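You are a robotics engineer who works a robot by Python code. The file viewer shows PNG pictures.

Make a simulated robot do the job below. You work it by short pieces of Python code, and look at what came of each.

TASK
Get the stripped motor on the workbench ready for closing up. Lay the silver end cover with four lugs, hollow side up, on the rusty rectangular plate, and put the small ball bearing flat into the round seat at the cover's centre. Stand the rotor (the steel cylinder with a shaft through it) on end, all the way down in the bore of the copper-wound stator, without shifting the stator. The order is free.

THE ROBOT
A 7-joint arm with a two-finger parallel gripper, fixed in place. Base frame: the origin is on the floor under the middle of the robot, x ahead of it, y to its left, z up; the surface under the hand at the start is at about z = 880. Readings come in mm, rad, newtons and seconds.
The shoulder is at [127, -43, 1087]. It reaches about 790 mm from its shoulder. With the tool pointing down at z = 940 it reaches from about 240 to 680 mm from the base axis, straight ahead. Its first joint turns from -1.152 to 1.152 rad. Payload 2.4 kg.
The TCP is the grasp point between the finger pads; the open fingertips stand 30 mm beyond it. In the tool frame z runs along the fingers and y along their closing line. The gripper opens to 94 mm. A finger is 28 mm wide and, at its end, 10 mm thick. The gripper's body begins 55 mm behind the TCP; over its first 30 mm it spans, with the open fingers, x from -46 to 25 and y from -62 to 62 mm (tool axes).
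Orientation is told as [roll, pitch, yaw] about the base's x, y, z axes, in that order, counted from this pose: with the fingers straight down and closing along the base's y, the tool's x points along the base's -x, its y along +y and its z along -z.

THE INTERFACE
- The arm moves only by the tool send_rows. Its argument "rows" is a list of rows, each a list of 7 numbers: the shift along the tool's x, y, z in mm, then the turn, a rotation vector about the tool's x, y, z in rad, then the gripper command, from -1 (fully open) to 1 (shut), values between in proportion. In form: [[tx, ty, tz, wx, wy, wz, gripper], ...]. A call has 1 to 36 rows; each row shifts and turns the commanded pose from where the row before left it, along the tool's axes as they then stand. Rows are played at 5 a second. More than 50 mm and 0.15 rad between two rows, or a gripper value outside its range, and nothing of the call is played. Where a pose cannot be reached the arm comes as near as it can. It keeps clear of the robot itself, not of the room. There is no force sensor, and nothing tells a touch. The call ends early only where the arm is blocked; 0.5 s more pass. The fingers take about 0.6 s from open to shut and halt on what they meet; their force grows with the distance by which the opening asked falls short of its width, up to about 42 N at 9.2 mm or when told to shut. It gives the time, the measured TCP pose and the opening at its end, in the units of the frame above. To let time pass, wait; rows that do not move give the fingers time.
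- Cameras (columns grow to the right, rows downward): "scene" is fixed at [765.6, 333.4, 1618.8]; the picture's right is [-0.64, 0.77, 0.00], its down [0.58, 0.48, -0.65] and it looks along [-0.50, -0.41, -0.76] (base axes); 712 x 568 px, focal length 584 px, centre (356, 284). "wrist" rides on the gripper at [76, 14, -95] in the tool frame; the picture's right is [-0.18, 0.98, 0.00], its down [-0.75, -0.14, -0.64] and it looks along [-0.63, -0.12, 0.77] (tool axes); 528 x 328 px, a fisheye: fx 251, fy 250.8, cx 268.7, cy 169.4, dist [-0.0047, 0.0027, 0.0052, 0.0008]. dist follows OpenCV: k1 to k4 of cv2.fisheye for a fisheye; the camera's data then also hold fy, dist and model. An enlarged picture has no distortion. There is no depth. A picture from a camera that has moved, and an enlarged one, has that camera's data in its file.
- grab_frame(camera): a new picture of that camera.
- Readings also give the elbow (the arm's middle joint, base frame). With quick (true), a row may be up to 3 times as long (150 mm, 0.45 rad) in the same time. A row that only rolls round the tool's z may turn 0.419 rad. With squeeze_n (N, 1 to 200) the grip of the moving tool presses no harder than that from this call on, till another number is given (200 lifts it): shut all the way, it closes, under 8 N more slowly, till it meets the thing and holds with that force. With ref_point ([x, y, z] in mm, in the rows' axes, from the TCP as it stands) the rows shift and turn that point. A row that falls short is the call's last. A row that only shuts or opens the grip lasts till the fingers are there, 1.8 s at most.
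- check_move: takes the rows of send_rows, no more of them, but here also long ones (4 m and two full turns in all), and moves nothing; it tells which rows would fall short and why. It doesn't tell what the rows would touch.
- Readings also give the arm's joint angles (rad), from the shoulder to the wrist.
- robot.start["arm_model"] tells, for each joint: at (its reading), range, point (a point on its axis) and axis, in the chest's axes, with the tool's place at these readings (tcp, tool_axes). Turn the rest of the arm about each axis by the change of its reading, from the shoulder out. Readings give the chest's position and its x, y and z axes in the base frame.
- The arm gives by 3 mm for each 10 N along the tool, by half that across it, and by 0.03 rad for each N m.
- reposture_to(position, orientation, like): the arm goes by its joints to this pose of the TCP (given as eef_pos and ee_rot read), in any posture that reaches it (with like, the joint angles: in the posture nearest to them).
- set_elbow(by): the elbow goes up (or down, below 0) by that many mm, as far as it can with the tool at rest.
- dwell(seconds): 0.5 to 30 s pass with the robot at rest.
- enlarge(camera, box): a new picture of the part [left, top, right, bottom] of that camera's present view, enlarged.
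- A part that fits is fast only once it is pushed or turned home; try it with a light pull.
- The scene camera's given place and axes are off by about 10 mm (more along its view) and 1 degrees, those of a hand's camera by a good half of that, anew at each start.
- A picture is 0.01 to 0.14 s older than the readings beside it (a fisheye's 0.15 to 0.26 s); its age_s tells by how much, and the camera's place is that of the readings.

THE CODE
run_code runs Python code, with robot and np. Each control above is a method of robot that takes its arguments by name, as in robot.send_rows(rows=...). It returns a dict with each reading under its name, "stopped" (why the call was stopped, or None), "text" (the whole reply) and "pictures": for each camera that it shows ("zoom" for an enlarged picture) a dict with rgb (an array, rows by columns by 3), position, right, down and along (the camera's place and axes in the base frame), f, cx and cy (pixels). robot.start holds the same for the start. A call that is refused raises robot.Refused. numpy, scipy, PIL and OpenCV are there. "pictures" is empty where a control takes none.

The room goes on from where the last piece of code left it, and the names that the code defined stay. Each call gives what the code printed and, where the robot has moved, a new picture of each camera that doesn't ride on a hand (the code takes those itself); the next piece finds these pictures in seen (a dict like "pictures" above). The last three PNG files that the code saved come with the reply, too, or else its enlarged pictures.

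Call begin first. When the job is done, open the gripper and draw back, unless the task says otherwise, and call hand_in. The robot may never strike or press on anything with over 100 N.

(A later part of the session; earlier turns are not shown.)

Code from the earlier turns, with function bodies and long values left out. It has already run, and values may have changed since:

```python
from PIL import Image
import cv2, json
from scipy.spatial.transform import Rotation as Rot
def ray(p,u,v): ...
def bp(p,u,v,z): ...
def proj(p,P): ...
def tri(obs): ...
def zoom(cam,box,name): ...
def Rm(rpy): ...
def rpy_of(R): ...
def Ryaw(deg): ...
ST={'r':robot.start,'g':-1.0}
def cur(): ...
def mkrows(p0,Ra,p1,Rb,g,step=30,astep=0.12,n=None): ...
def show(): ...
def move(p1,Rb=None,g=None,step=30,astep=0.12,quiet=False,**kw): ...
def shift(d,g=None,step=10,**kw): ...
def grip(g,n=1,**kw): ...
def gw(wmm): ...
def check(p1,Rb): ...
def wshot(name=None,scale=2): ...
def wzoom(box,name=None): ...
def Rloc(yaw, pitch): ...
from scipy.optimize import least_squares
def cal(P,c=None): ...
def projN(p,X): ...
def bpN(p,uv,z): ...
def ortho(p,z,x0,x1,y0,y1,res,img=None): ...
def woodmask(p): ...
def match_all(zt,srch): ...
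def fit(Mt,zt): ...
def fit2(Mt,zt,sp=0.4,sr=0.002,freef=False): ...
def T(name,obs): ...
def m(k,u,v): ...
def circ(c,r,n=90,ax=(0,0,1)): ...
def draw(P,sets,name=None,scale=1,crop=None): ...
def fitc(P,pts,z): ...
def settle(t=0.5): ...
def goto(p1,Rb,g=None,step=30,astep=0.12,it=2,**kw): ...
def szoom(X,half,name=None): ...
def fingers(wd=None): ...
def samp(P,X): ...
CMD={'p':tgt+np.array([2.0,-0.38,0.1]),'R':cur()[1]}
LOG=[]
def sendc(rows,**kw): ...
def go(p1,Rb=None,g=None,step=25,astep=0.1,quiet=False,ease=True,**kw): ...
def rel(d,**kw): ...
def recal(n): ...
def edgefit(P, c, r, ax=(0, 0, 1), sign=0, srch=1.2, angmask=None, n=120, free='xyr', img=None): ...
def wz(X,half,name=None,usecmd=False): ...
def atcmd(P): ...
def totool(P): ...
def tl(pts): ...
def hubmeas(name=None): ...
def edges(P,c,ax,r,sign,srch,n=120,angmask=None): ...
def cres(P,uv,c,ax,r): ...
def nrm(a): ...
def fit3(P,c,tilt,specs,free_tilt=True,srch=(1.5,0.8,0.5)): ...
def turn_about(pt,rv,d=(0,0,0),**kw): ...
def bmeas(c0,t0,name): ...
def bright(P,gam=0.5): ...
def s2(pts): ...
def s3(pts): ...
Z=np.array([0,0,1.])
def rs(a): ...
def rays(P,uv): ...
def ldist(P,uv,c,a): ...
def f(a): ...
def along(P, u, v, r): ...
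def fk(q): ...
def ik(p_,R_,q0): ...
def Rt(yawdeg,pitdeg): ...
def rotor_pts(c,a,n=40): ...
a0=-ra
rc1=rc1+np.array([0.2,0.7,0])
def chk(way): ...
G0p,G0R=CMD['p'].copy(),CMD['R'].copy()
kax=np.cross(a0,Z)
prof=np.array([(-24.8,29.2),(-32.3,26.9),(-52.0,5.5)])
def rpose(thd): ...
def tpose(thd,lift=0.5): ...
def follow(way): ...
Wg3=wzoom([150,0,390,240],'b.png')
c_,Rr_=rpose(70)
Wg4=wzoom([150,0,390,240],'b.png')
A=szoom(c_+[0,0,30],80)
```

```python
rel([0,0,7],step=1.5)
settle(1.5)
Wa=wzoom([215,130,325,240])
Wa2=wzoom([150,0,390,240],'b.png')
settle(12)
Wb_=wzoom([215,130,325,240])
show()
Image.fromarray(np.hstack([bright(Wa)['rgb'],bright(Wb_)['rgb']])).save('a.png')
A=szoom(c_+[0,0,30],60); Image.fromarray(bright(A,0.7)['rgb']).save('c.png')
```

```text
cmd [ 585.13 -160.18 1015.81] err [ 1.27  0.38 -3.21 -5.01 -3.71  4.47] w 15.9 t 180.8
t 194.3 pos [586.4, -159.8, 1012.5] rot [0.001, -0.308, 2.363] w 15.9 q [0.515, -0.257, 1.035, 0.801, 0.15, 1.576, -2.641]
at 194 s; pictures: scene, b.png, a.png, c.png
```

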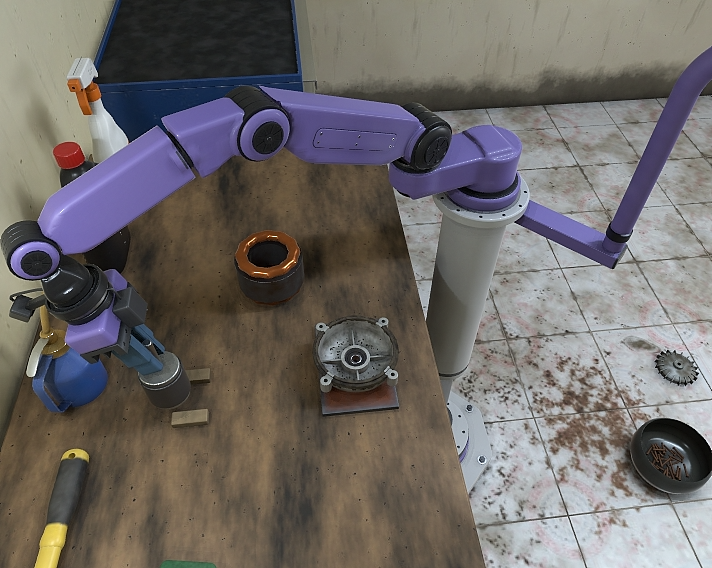

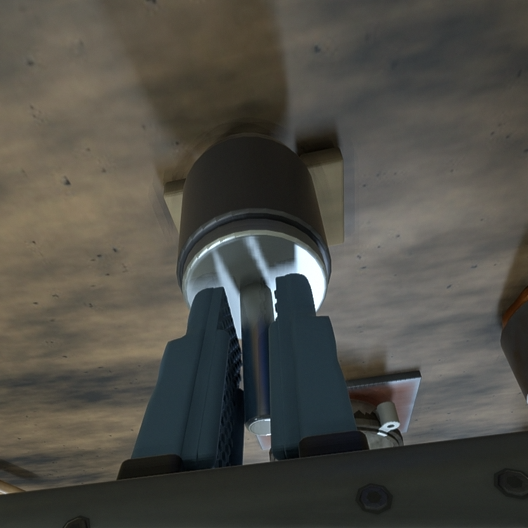

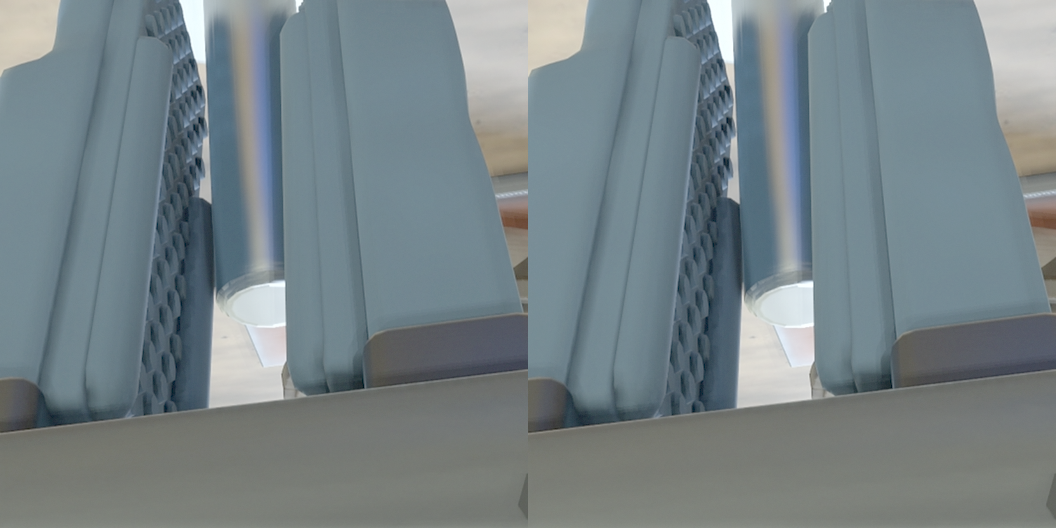

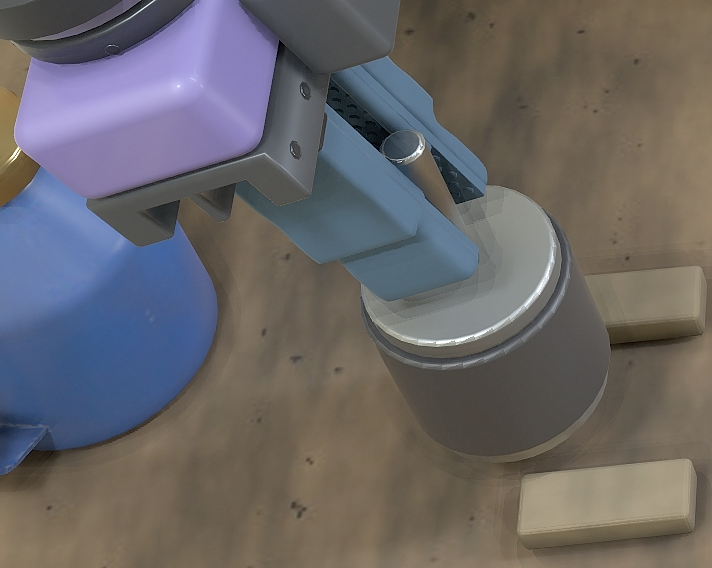

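```python
def atmeas(P,p_=None,R_=None):
    p0,Ra=cur()
    if p_ is not None: p0=p_
    if R_ is not None: Ra=R_
    Q=totool(P); Q['position']=p0+Ra@Q['position']
    for k in ('right','down','along'): Q[k]=Ra@Q[k]
    return Q
def model_edges(P,c,a,parts=('core','ringT','shaft','ringB')):
    out=[] # 3D point, 3D outward direction, tag
    v=P['position']-c; vp=v-a*(v@a); D=np.linalg.norm(vp); e1=vp/D; e2=np.cross(a,e1)
    def sil(r,ss,tag):
        for sg in (-1,1):
            n_=e1*r/D+sg*e2*np.sqrt(1-(r/D)**2)
            for s_ in ss: out.append((c+a*s_+r*n_,n_,tag))
    def arc(s_,r,a0_,a1_,n,tag):
        for t in np.radians(np.linspace(a0_,a1_,n)):
            n_=e1*np.cos(t)+e2*np.sin(t); out.append((c+a*s_+r*n_,n_,tag))
    if 'core' in parts: sil(29.2,np.linspace(-22,22,23),'core')
    if 'shaft' in parts: sil(5.75,np.linspace(55,84,12),'shaft')
    return out
def edge_search(P,X,N,k):
    im=cv2.GaussianBlur(np.log(P['rgb'].astype(np.float32)+12),(0,0),1.0)
    u0=projN(P,X); un=projN(P,X+N*0.5)-u0; un/=np.linalg.norm(un,axis=1)[:,None]
    return im,u0,un
Wq=atmeas(Wa); Wq2=atmeas(Wa2)
E,r_=tri([(Wq,258,298),(A,403,146)]); print('end',E,r_,'tool',cur()[1].T@(E-cur()[0]))
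body=[(A,[(378,347),(400,390),(418,425),(585,275),(597,305),(607,335)]),(Wq2,[(178,250),(180,215),(184,185),(326,245),(321,205),(315,175)])]
def f(x_):
    a=nrm(x_[2:4]); c=np.array([x_[0],x_[1],940.])
    dE=E-c; 
    return np.concatenate([ldist(P_,uv,c,a)-x_[4] for P_,uv in body]+[(dE-a*(dE@a))[:2]*2])
s=least_squares(f,[580,-157,0,0,29]); print(s.x,np.degrees(s.x[2:4]),s.fun.round(1))
a=nrm(s.x[2:4]); c=E-88.3*a; print(c,'axis tool',cur()[1].T@a)
draw(bright(Wq2),rotor_pts(c,a),'b.png',2); draw(bright(A,.7),rotor_pts(c,a),'c.png')
```

```text
end [ 578.65 -151.64 1025.3 ] [array([5.6, 3.1]), array([-0.9,  2.5])] tool [-14.6   -0.36  -8.79]
[ 577.27 -151.08    0.02   -0.01   29.55] [ 0.9  -0.32] [-0.7 -0.3 -0.   0.3  0.1 -0.6  0.1  0.7  0.3 -0.8  0.5  0.6  0.1 -0.2]
[ 577.26 -151.15  937.01] axis tool [-0.29 -0.01 -0.96]
at 194 s; pictures: b.png, c.png
```

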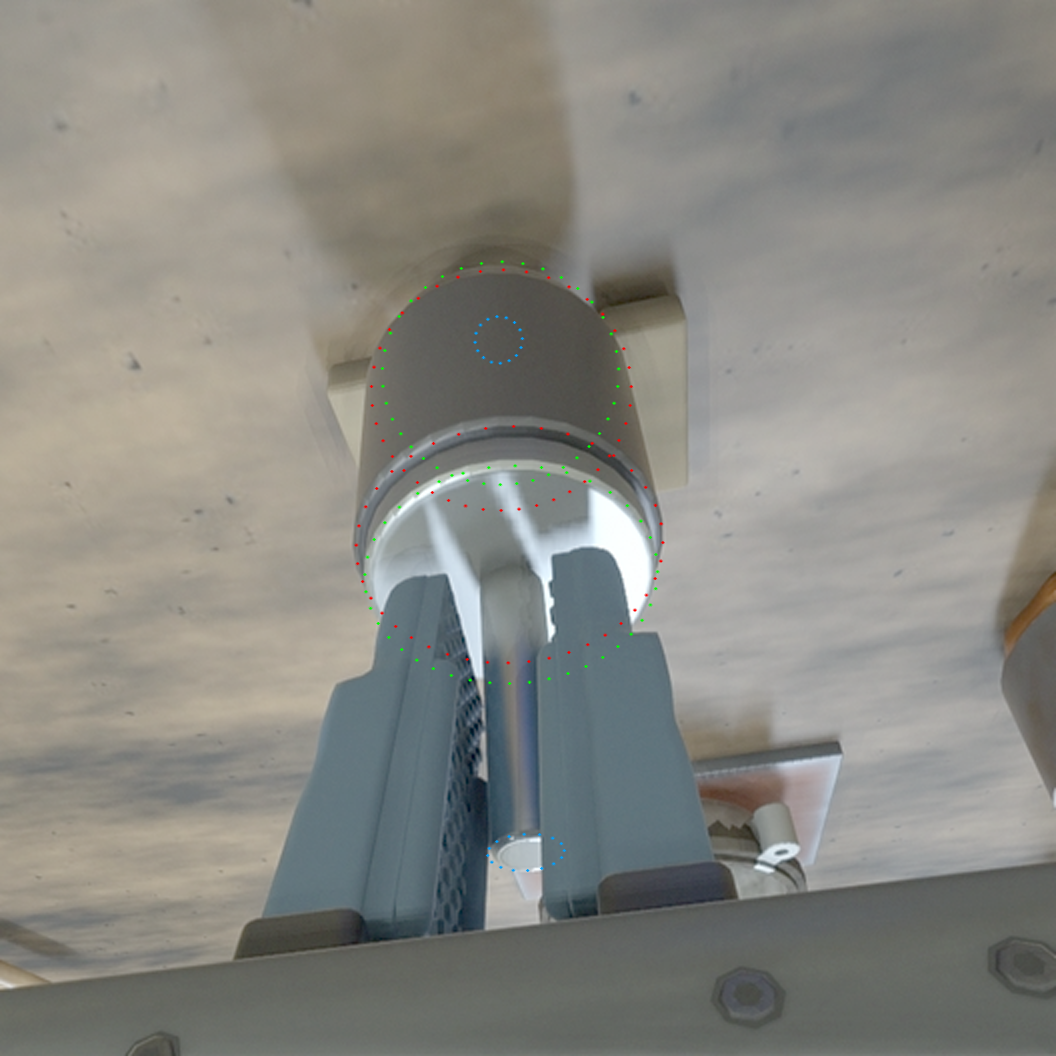

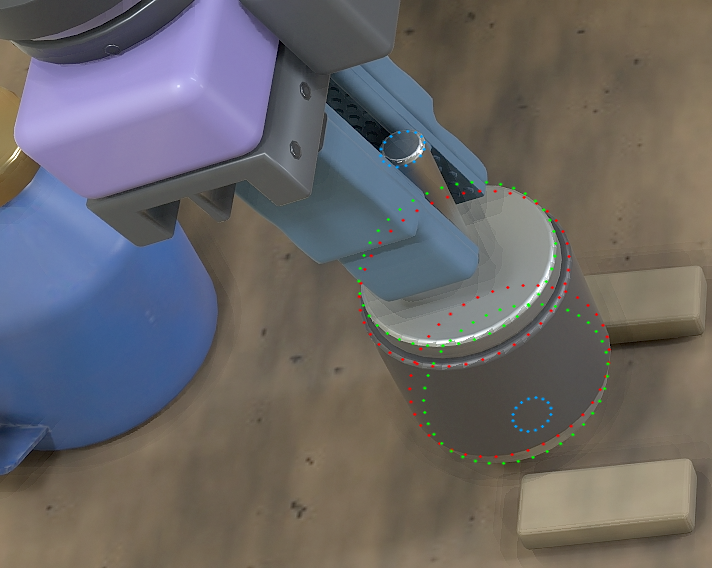

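```python
HG=np.array([-12.3,0,-1.5])  # hinge in tool
def hinge(): return CMD['p']+CMD['R']@HG
def smooth(h1,Rb=None,T=4.0):
    h0=hinge(); Ra=CMD['R'].copy(); Rb=Ra if Rb is None else Rb; h1=np.array(h1,float)
    rv=Rot.from_matrix(Ra.T@Rb).as_rotvec(); n=int(round(T*5)); way=[]
    for i in range(1,n+1):
        t=i/n; s_=t**3*(10-15*t+6*t*t); R_=Ra@Rot.from_rotvec(rv*s_).as_matrix()
        way.append((h0+(h1-h0)*s_-R_@HG,R_))
    follow(way)
Rc=Rt(122,-22)
def hp(h,R_): return (np.array(h,float)-R_@HG,R_)
print(hinge())
chk([hp([440,-178,1045],Rc),hp([440,-178,1118],Rc),hp([325,-198,1118],Rc),hp([325,-198,1015],Rc)])
smooth(hinge()+[0,0,22],T=2)
smooth([440,-178,1045],Rc,T=7)
settle(1.5)
Wc_=wzoom([215,130,325,240]); Wc2=wzoom([150,0,390,240],'b.png')
Image.fromarray(np.hstack([bright(Wb_)['rgb'],bright(Wc_)['rgb']])).save('a.png')
```

```text
[ 577.16 -152.26 1021.04]
every row is in reach
cmd [ 585.13 -160.18 1037.81] err [ 1.37 -0.52 -0.91 -2.2  -0.86  4.47] w 15.9 q [0.499, -0.236, 1.021, 0.738, 0.152, 1.656, -2.635]
cmd [ 445.75 -187.19 1039.  ] err [ 2.05 -1.11 -0.4  -1.46  2.37  7.82] w 15.8 q [0.719, -0.323, 0.578, 1.583, 0.223, 1.307, -2.625]
at 205 s; pictures: scene, b.png, a.png
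```

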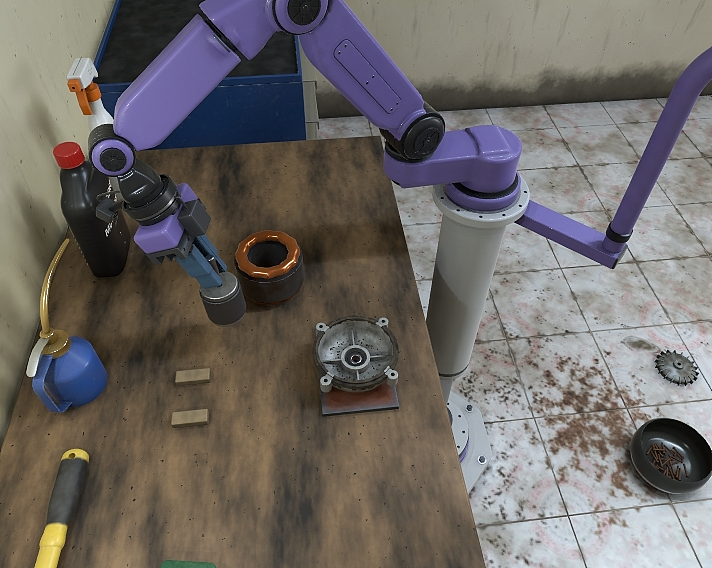

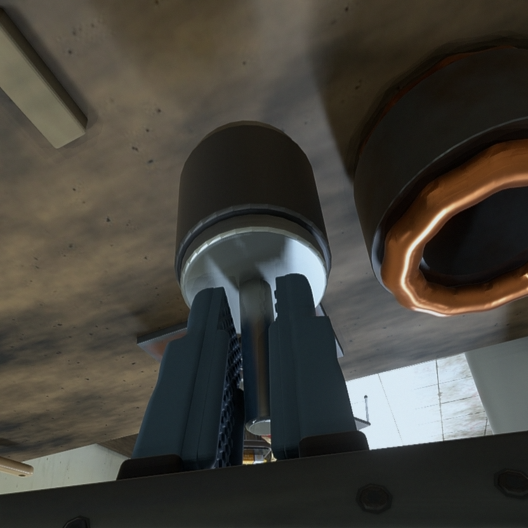

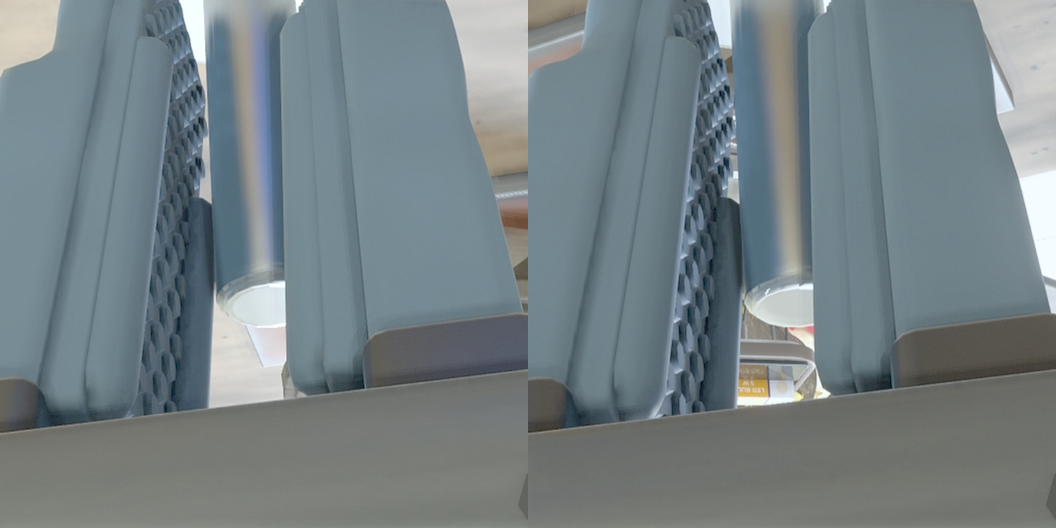

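```python
smooth([440,-178,1118],T=3.5)
smooth([324.0,-197.8,1118],T=5.5)
settle(2)
SC=np.array([324.8,-197.8,944.6])
def stator_pts(c=SC): return [circ(c,29.8,60),circ(c+[0,0,.4],55,90)]
cR=np.array([324.8,-197.8,1118-2.5-81.3])
A=szoom([325,-198,985],55); draw(bright(A,.7),rotor_pts(cR,Z)+stator_pts(),'a.png',1)
Wd=atmeas(wzoom([170,0,350,180])); draw(bright(Wd,.6),rotor_pts(cR,Z)+stator_pts(),'b.png',2)
```

```text
cmd [ 445.75 -187.19 1112.  ] err [ 2.95 -1.61  0.2  -1.46  2.37  7.82] w 15.8 q [0.703, -0.3, 0.482, 1.454, 0.213, 1.529, -2.581]
cmd [ 329.75 -206.99 1112.  ] err [ 1.85 -0.51 -0.9  -1.46  2.37  7.82] w 15.8 q [0.852, -0.312, 0.194, 1.876, 0.169, 1.421, -2.73]
at 217 s; pictures: scene, a.png, b.png
```

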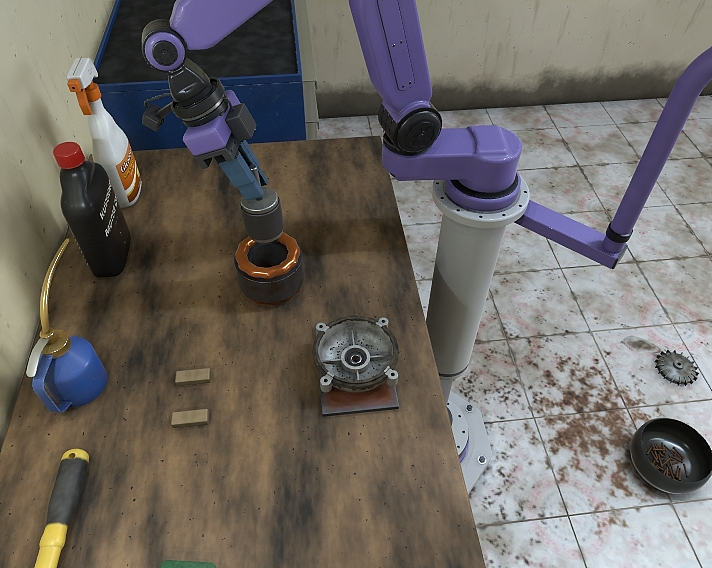

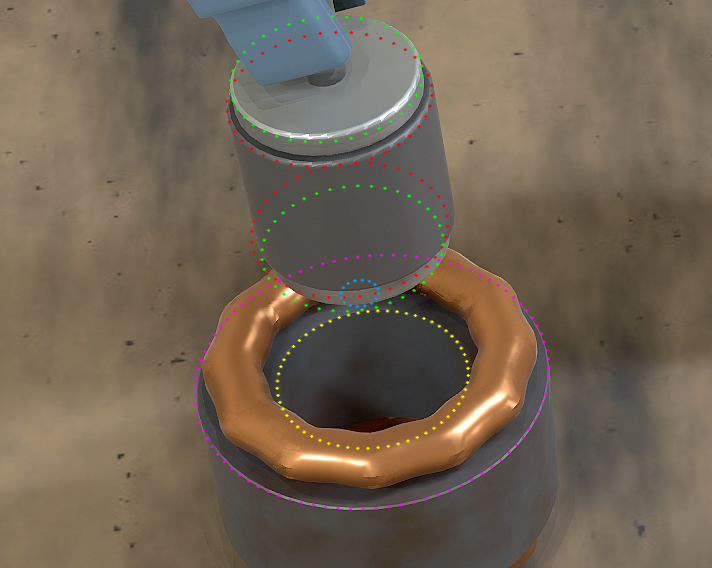

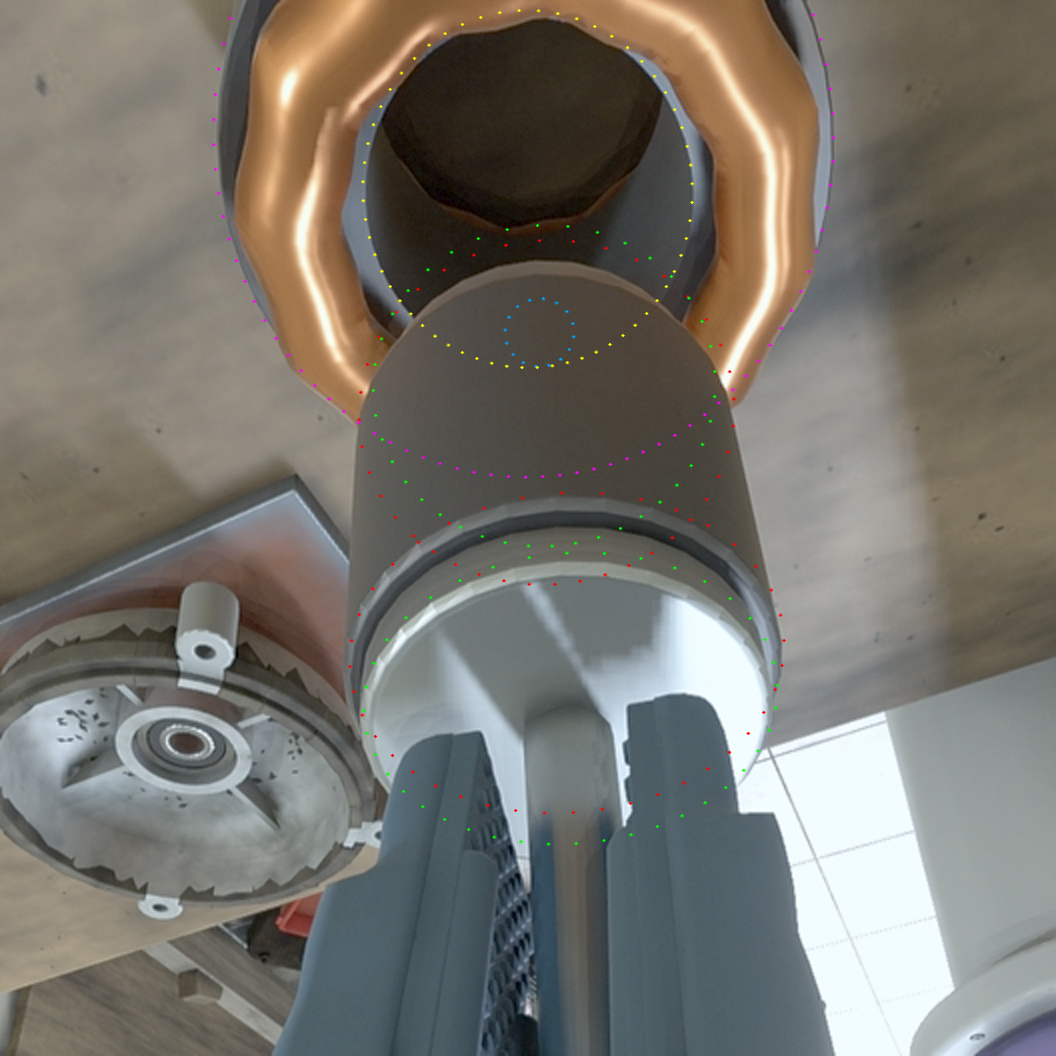

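```python
def snap(P,X,N,k):
    im=cv2.GaussianBlur(np.log(P['rgb'].astype(np.float32)+10),(0,0),0.8)
    u0=projN(P,X); un=projN(P,X+N*0.5)-u0; un/=np.linalg.norm(un,axis=1)[:,None]
    ds=np.arange(-k,k+.01,0.25); uv=(u0[:,None]+ds[None,:,None]*un[:,None]).astype(np.float32)
    v=cv2.remap(im,uv[...,0],uv[...,1],cv2.INTER_CUBIC); g=np.linalg.norm(np.gradient(v,axis=1),axis=2)
    i=g.argmax(1); ok=(i>0)&(i<len(ds)-1)&(u0.min(1)>3)&(u0[:,0]<P['rgb'].shape[1]-3)&(u0[:,1]<P['rgb'].shape[0]-3)
    return uv[np.arange(len(X)),i][ok].astype(float)
def silpts(P,c,a,r,ss):
    v=P['position']-c; vp=v-a*(v@a); D=np.linalg.norm(vp); e1=vp/D; e2=np.cross(a,e1); X=[];N=[]
    for sg in (-1,1):
        n_=e1*r/D+sg*e2*np.sqrt(1-(r/D)**2)
        for s_ in ss: X.append(c+a*s_+r*n_);N.append(n_)
    return np.array(X),np.array(N)
def fitrot(Ps,c,tilt=(0,0),ss=np.linspace(-22,22,30),ks=(9,4,2.5),shaft=None):
    x_=np.array([c[0],c[1],*tilt]+[29.2]*len(Ps),float)
    for k in ks:
        cc_=np.array([x_[0],x_[1],c[2]]);a=nrm(x_[2:4])
        E_=[snap(P,*silpts(P,cc_,a,x_[4+i],ss),k) for i,P in enumerate(Ps)]
        f=lambda y:np.concatenate([ldist(P,e,np.array([y[0],y[1],c[2]]),nrm(y[2:4]))-y[4+i] for i,(P,e) in enumerate(zip(Ps,E_))])
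        s=least_squares(f,x_,loss='cauchy',f_scale=0.1,x_scale=[1,1,.02,.02]+[1]*len(Ps)); x_=s.x
    cc_=np.array([x_[0],x_[1],c[2]]);a=nrm(x_[2:4])
    print('centre',cc_,'tilt deg',np.degrees(x_[2:4]),'r',x_[4:],'res',np.median(abs(s.fun)).round(3),len(s.fun))
    return cc_,a
cR[2]+=2
c,a=fitrot([A,Wd],cR+[0,0.5,0])
print('axis at bore top',c+a*(945-c[2]))
draw(bright(A,.7),rotor_pts(c,a)+stator_pts(),'a.png',2,crop=(170,0,570,520))
draw(bright(Wd,.6),rotor_pts(c,a)+stator_pts(),'b.png',2)
```

```text
centre [ 324.69 -196.03 1036.2 ] tilt deg [ 0.99 -2.01] r [29.23 29.22] res 0.064 119
axis at bore top [ 323.11 -192.83  945.07]
at 217 s; pictures: a.png, b.png
```

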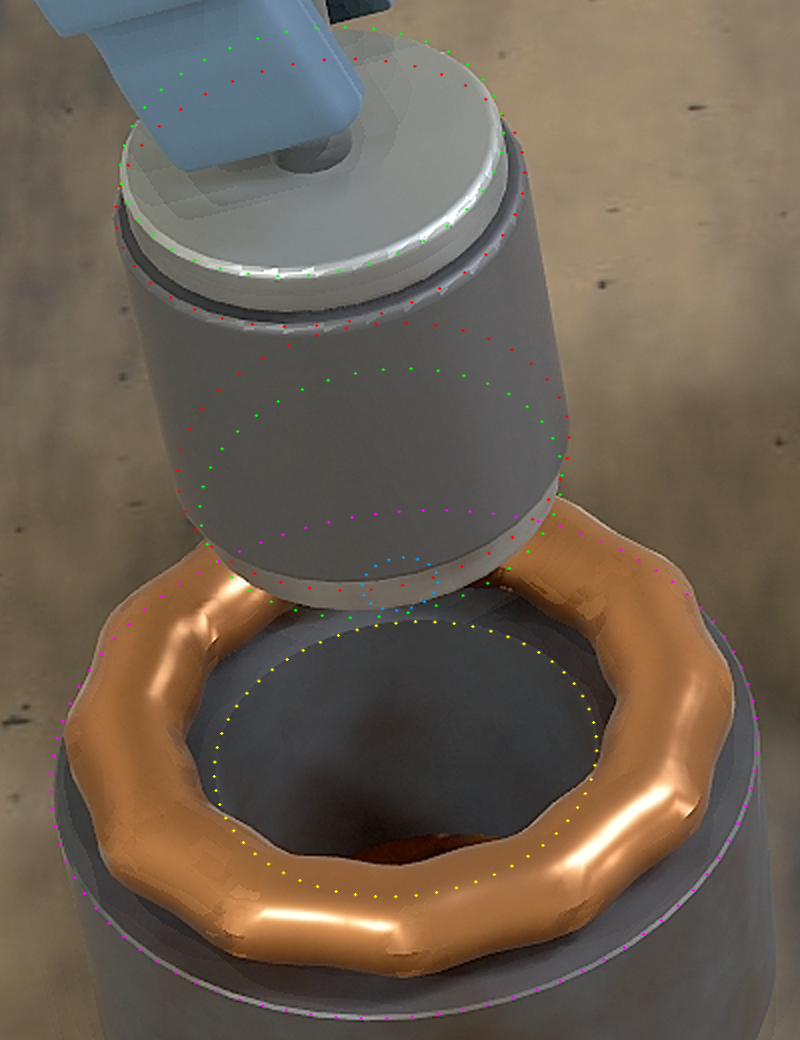

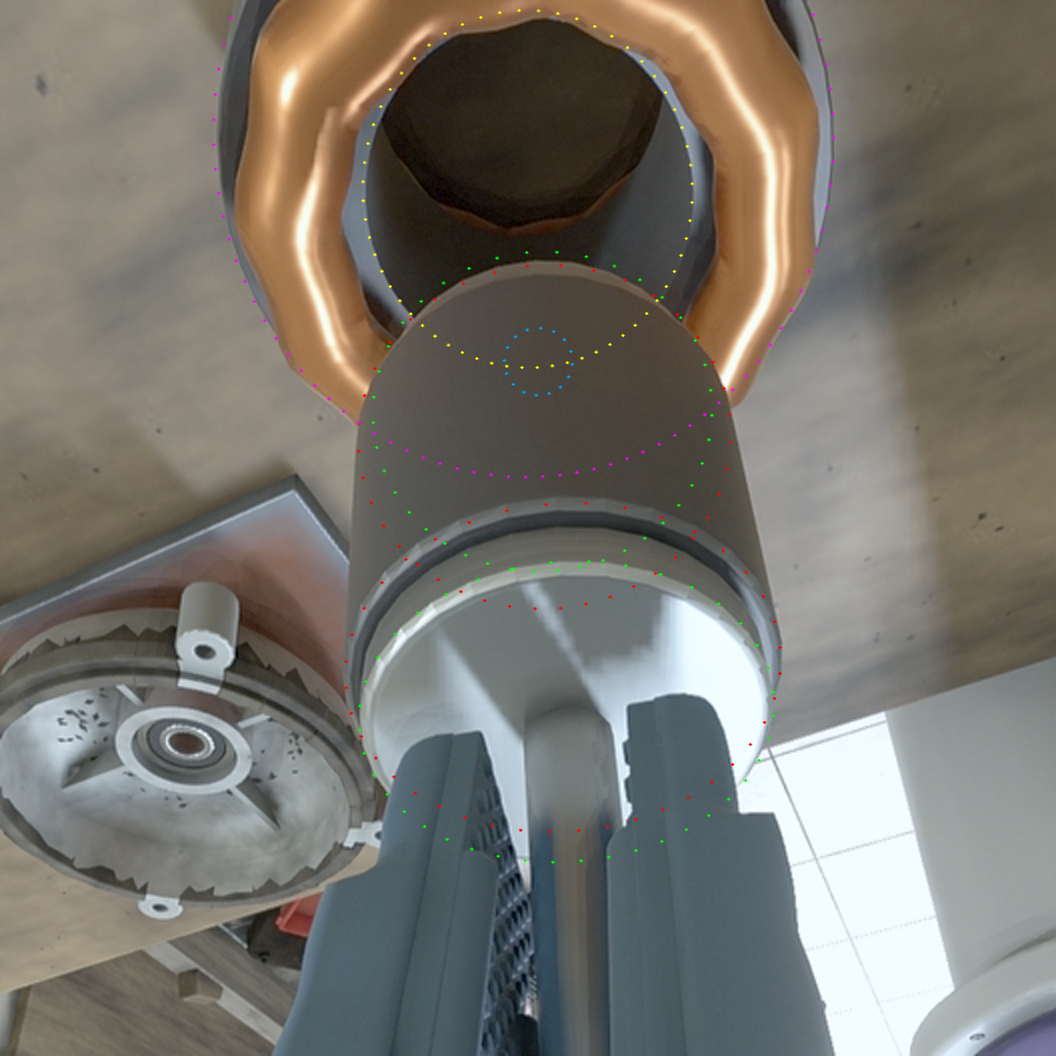

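```python
Rc=Rt(122,-19.8)
smooth(hinge()+[-1.3,1.1,0],Rc,T=2)
smooth(hinge()+[0,0,-33],T=3)
settle(1.5)
def look(cz,c0=None,ss=np.linspace(-22,22,30),half=55):
    A=szoom([325,-198,(cz+945)/2],half); Wd=atmeas(wzoom([170,0,350,180]))
    c0=np.array([324.8,-197.8,cz]) if c0 is None else c0
    c,a=fitrot([A,Wd],c0,ss=ss)
    # stator as seen by each camera: outer wall silhouettes in scene, bore edge in wrist
    draw(bright(A,.7),rotor_pts(c,a)+stator_pts(),'a.png',2,crop=(150,0,570,520))
    draw(bright(Wd,.6),rotor_pts(c,a)+stator_pts(),'b.png',2)
    return A,Wd,c,a
A,Wd,c,a=look(1003.2)
```

```text
cmd [ 328.56 -206.08 1112.42] err [ 2.84 -2.12 -0.52  2.9   1.82  2.7 ] w 15.8 q [0.848, -0.316, 0.168, 1.899, 0.159, 1.391, -2.716]
cmd [ 328.56 -206.08 1079.42] err [ 2.04 -0.72  1.08  2.9   1.82  2.7 ] w 15.8 q [0.852, -0.319, 0.215, 1.97, 0.164, 1.274, -2.735]
centre [ 324.84 -197.38 1003.2 ] tilt deg [-0.16 -0.38] r [29.37 29.4 ] res 0.066 119
at 224 s; pictures: scene, a.png, b.png
```

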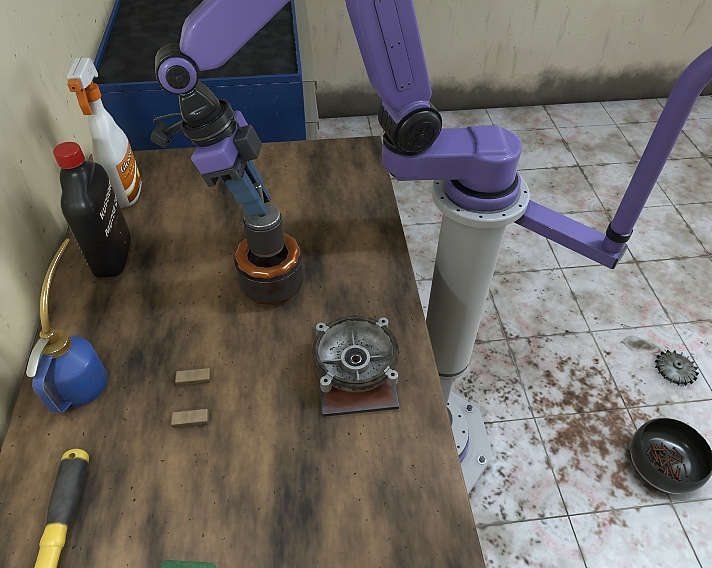

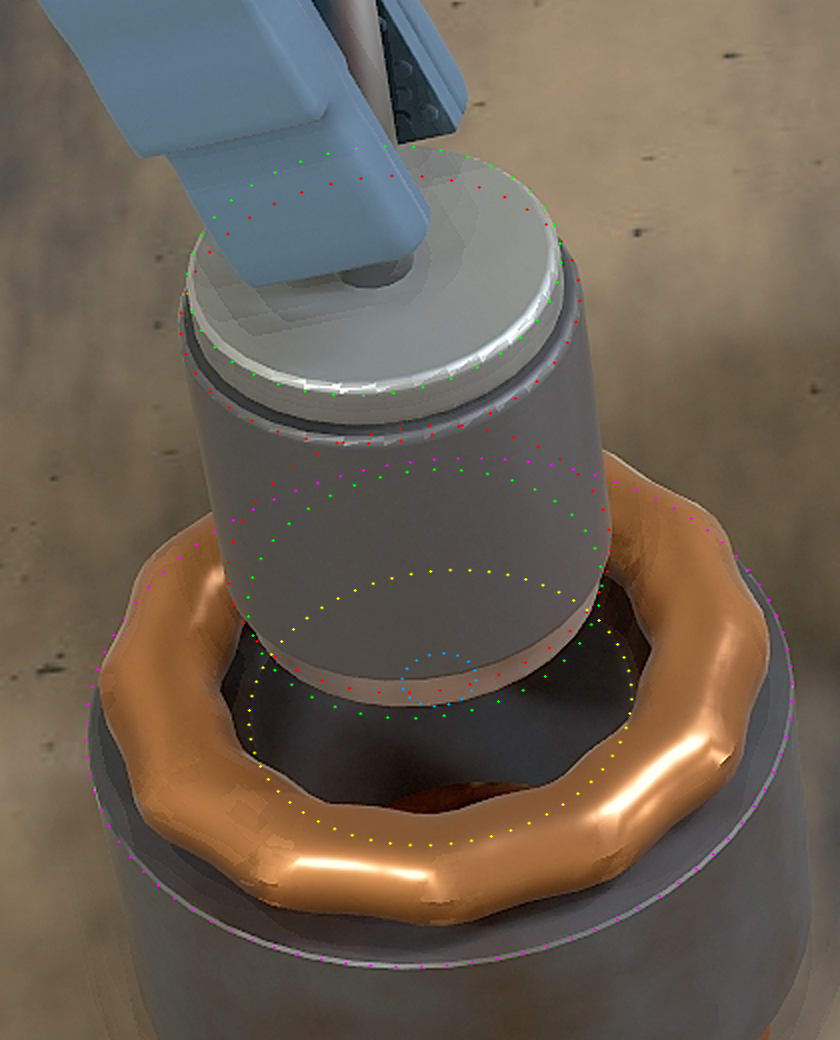

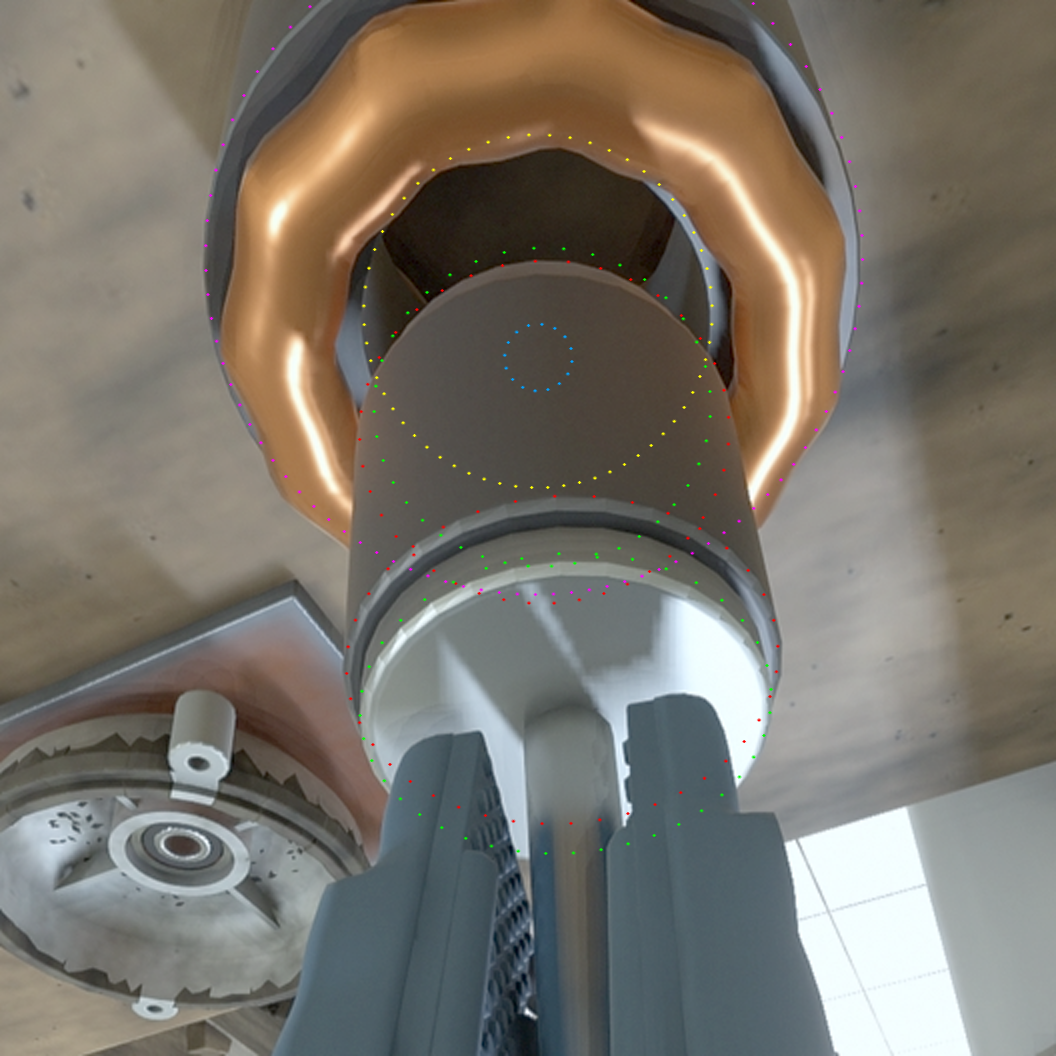

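```python
def reg(P,tag):
    # shift the camera sideways so that the stator outline fits
    Q=dict(P)
    v=P['position']-SC; v[2]=0; e1=v/np.linalg.norm(v); e2=np.cross(Z,e1)
    X,N=silpts(P,SC,Z,55,np.linspace(-25,-2,24) if tag=='s' else np.linspace(-12,-1,24))
    for k in (7,3):
        e=snap(Q,*silpts(Q,SC,Z,55,np.linspace(-25,-2,24) if tag=='s' else np.linspace(-12,-1,24)),k)
        def f(y):
            T_=dict(P);T_['position']=P['position']+e2*y[0]; return ldist(T_,e,SC,Z)-y[1]
        s=least_squares(f,[0,55],loss='cauchy',f_scale=0.1); Q['position']=P['position']+e2*s.x[0]
    print(tag,'shift',s.x,'res',np.median(abs(s.fun)).round(3),len(e))
    return Q
def look(cz,ss=np.linspace(-22,22,30)):
    settle(1.0)
    A=reg(szoom([325,-198,(cz+930)/2],52),'s'); Wd=reg(atmeas(wzoom([165,0,355,190])),'w')
    c,a=fitrot([A,Wd],np.array([324.8,-197.8,cz]),ss=ss,ks=(6,3,2.5))
    print('offset at core bottom',(c-25*a-SC)[:2],'at hinge',(c+81*a-SC)[:2])
    draw(bright(A,.7),rotor_pts(c,a)+stator_pts(),'a.png',2,crop=(150,20,570,540))
    draw(bright(Wd,.6),rotor_pts(c,a)+stator_pts(),'b.png',2)
    return A,Wd,c,a
c,a=fitrot([reg(A,'s'),reg(Wd,'w')],c); print((c-25*a-SC)[:2])
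smooth(hinge()+[0,0,-20],T=2.4)
A,Wd,c,a=look(983.5,ss=np.linspace(-8,22,30))
```

```text
s shift [-0.44 54.71] res 0.151 43
w shift [-0.43 54.74] res 0.07 31
centre [ 324.76 -198.19 1003.2 ] tilt deg [-0.13 -0.45] r [29.39 29.2 ] res 0.073 117
[ 0.02 -0.2 ]
cmd [ 328.56 -206.08 1059.42] err [ 2.44 -0.72  0.78  2.9   1.82  2.7 ] w 15.8 q [0.852, -0.321, 0.251, 2.004, 0.169, 1.204, -2.747]
s shift [-0.4  54.69] res 0.108 47
w shift [-0.39 54.48] res 0.039 39
centre [ 324.97 -197.85  983.5 ] tilt deg [-0.12 -0.39] r [29.45 29.27] res 0.065 119
offset at core bottom [0.22 0.12] at hinge [ 0.  -0.6]
at 227 s; pictures: scene, a.png, b.png
```

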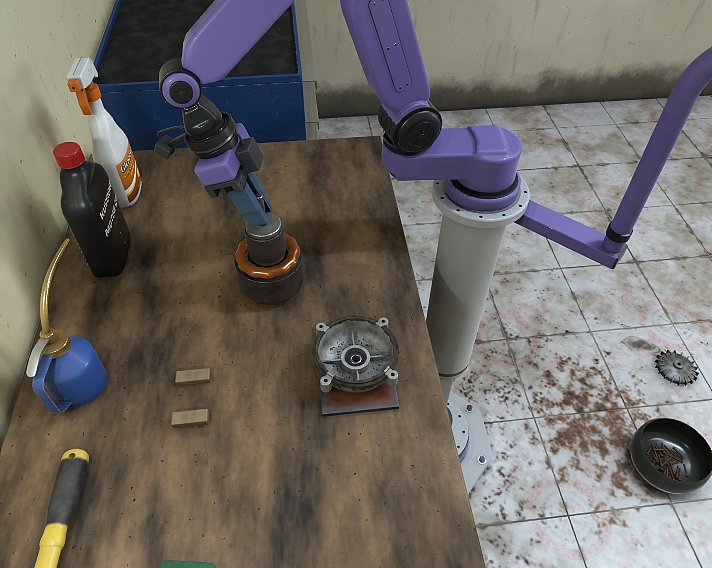

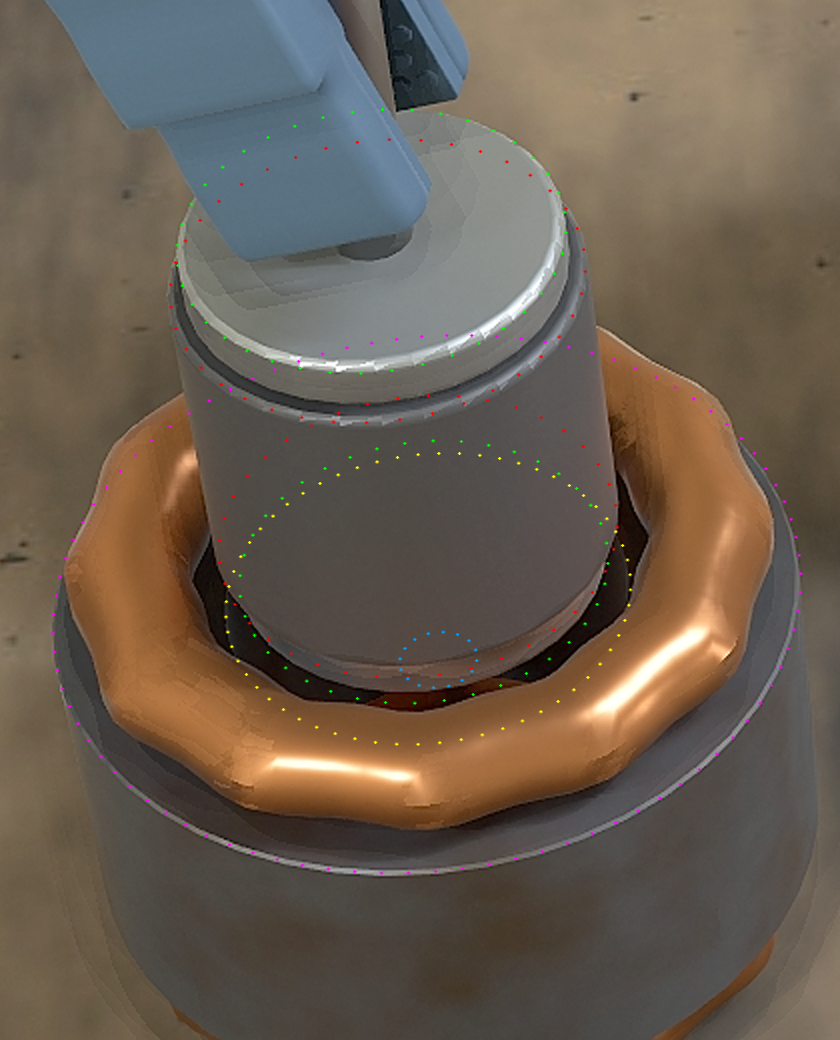

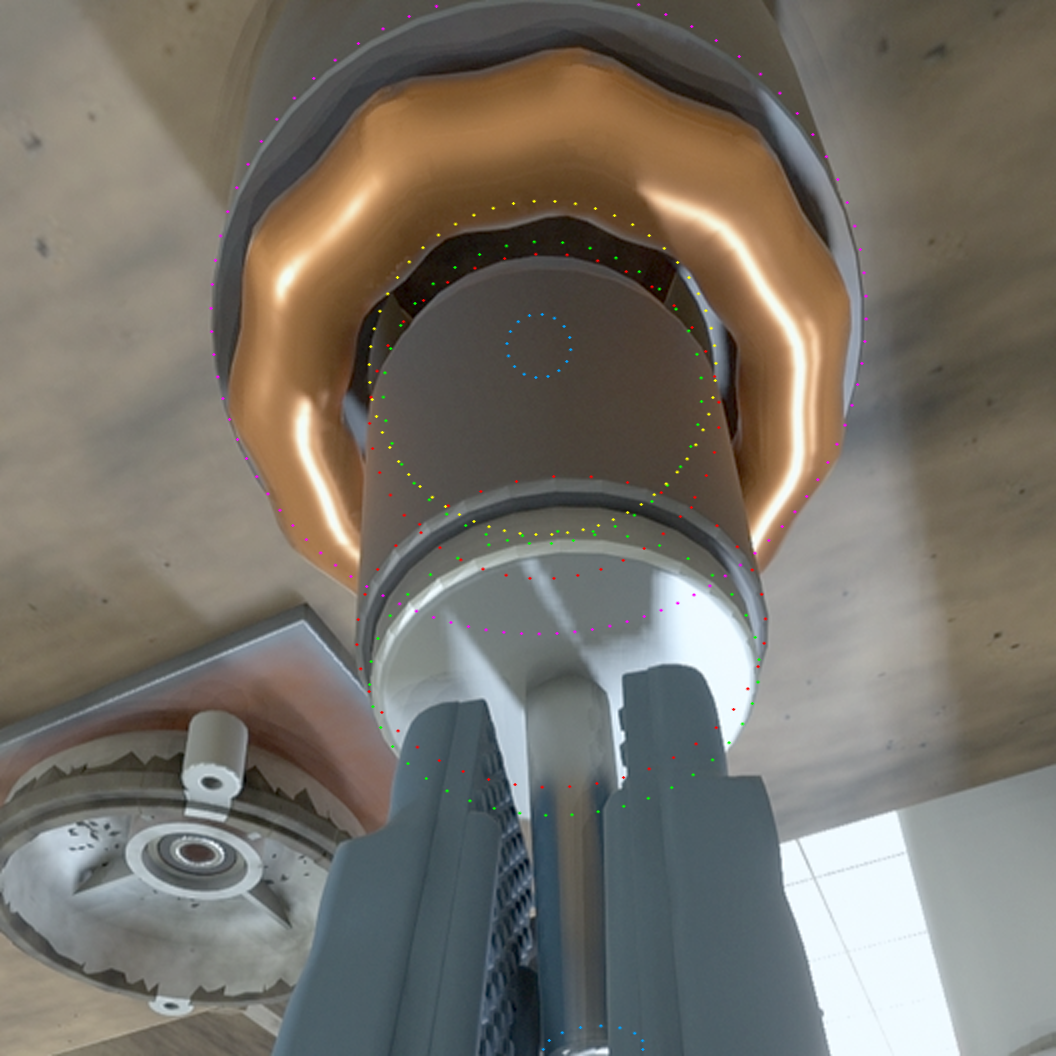

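```python
def inhand(ref):
    v=wzoom([215,130,325,240]); g=lambda P:cv2.cvtColor(P['rgb'],cv2.COLOR_RGB2GRAY).astype(np.float32)
    return v
H0=wzoom([215,130,325,240])
smooth(hinge()+[-0.15,0,-11],T=2)
smooth(hinge()+[0,0,-8],T=2.4)
A,Wd,c,a=look(964.5,ss=np.linspace(5,22,24))
H1=wzoom([215,130,325,240])
Image.fromarray(np.hstack([bright(H0)['rgb'],bright(H1)['rgb']])).save('c.png')
```

```text
cmd [ 328.41 -206.08 1048.42] err [ 2.49 -0.62  0.08  2.9   1.82  2.7 ] w 15.8 q [0.853, -0.323, 0.272, 2.025, 0.171, 1.162, -2.754]
cmd [ 328.41 -206.08 1040.42] err [2.49 0.78 3.98 2.6  6.07 4.06] w 15.8 q [0.85, -0.323, 0.283, 2.026, 0.173, 1.154, -2.754]
s shift [-0.35 54.71] res 0.113 48
w shift [-0.39 54.69] res 0.07 40
centre [ 324.99 -198.07  964.5 ] tilt deg [-0.21  0.38] r [29.46 29.33] res 0.046 95
offset at core bottom [ 0.28 -0.44] at hinge [-0.1   0.27]
at 233 s; pictures: scene, a.png, b.png, c.png
```

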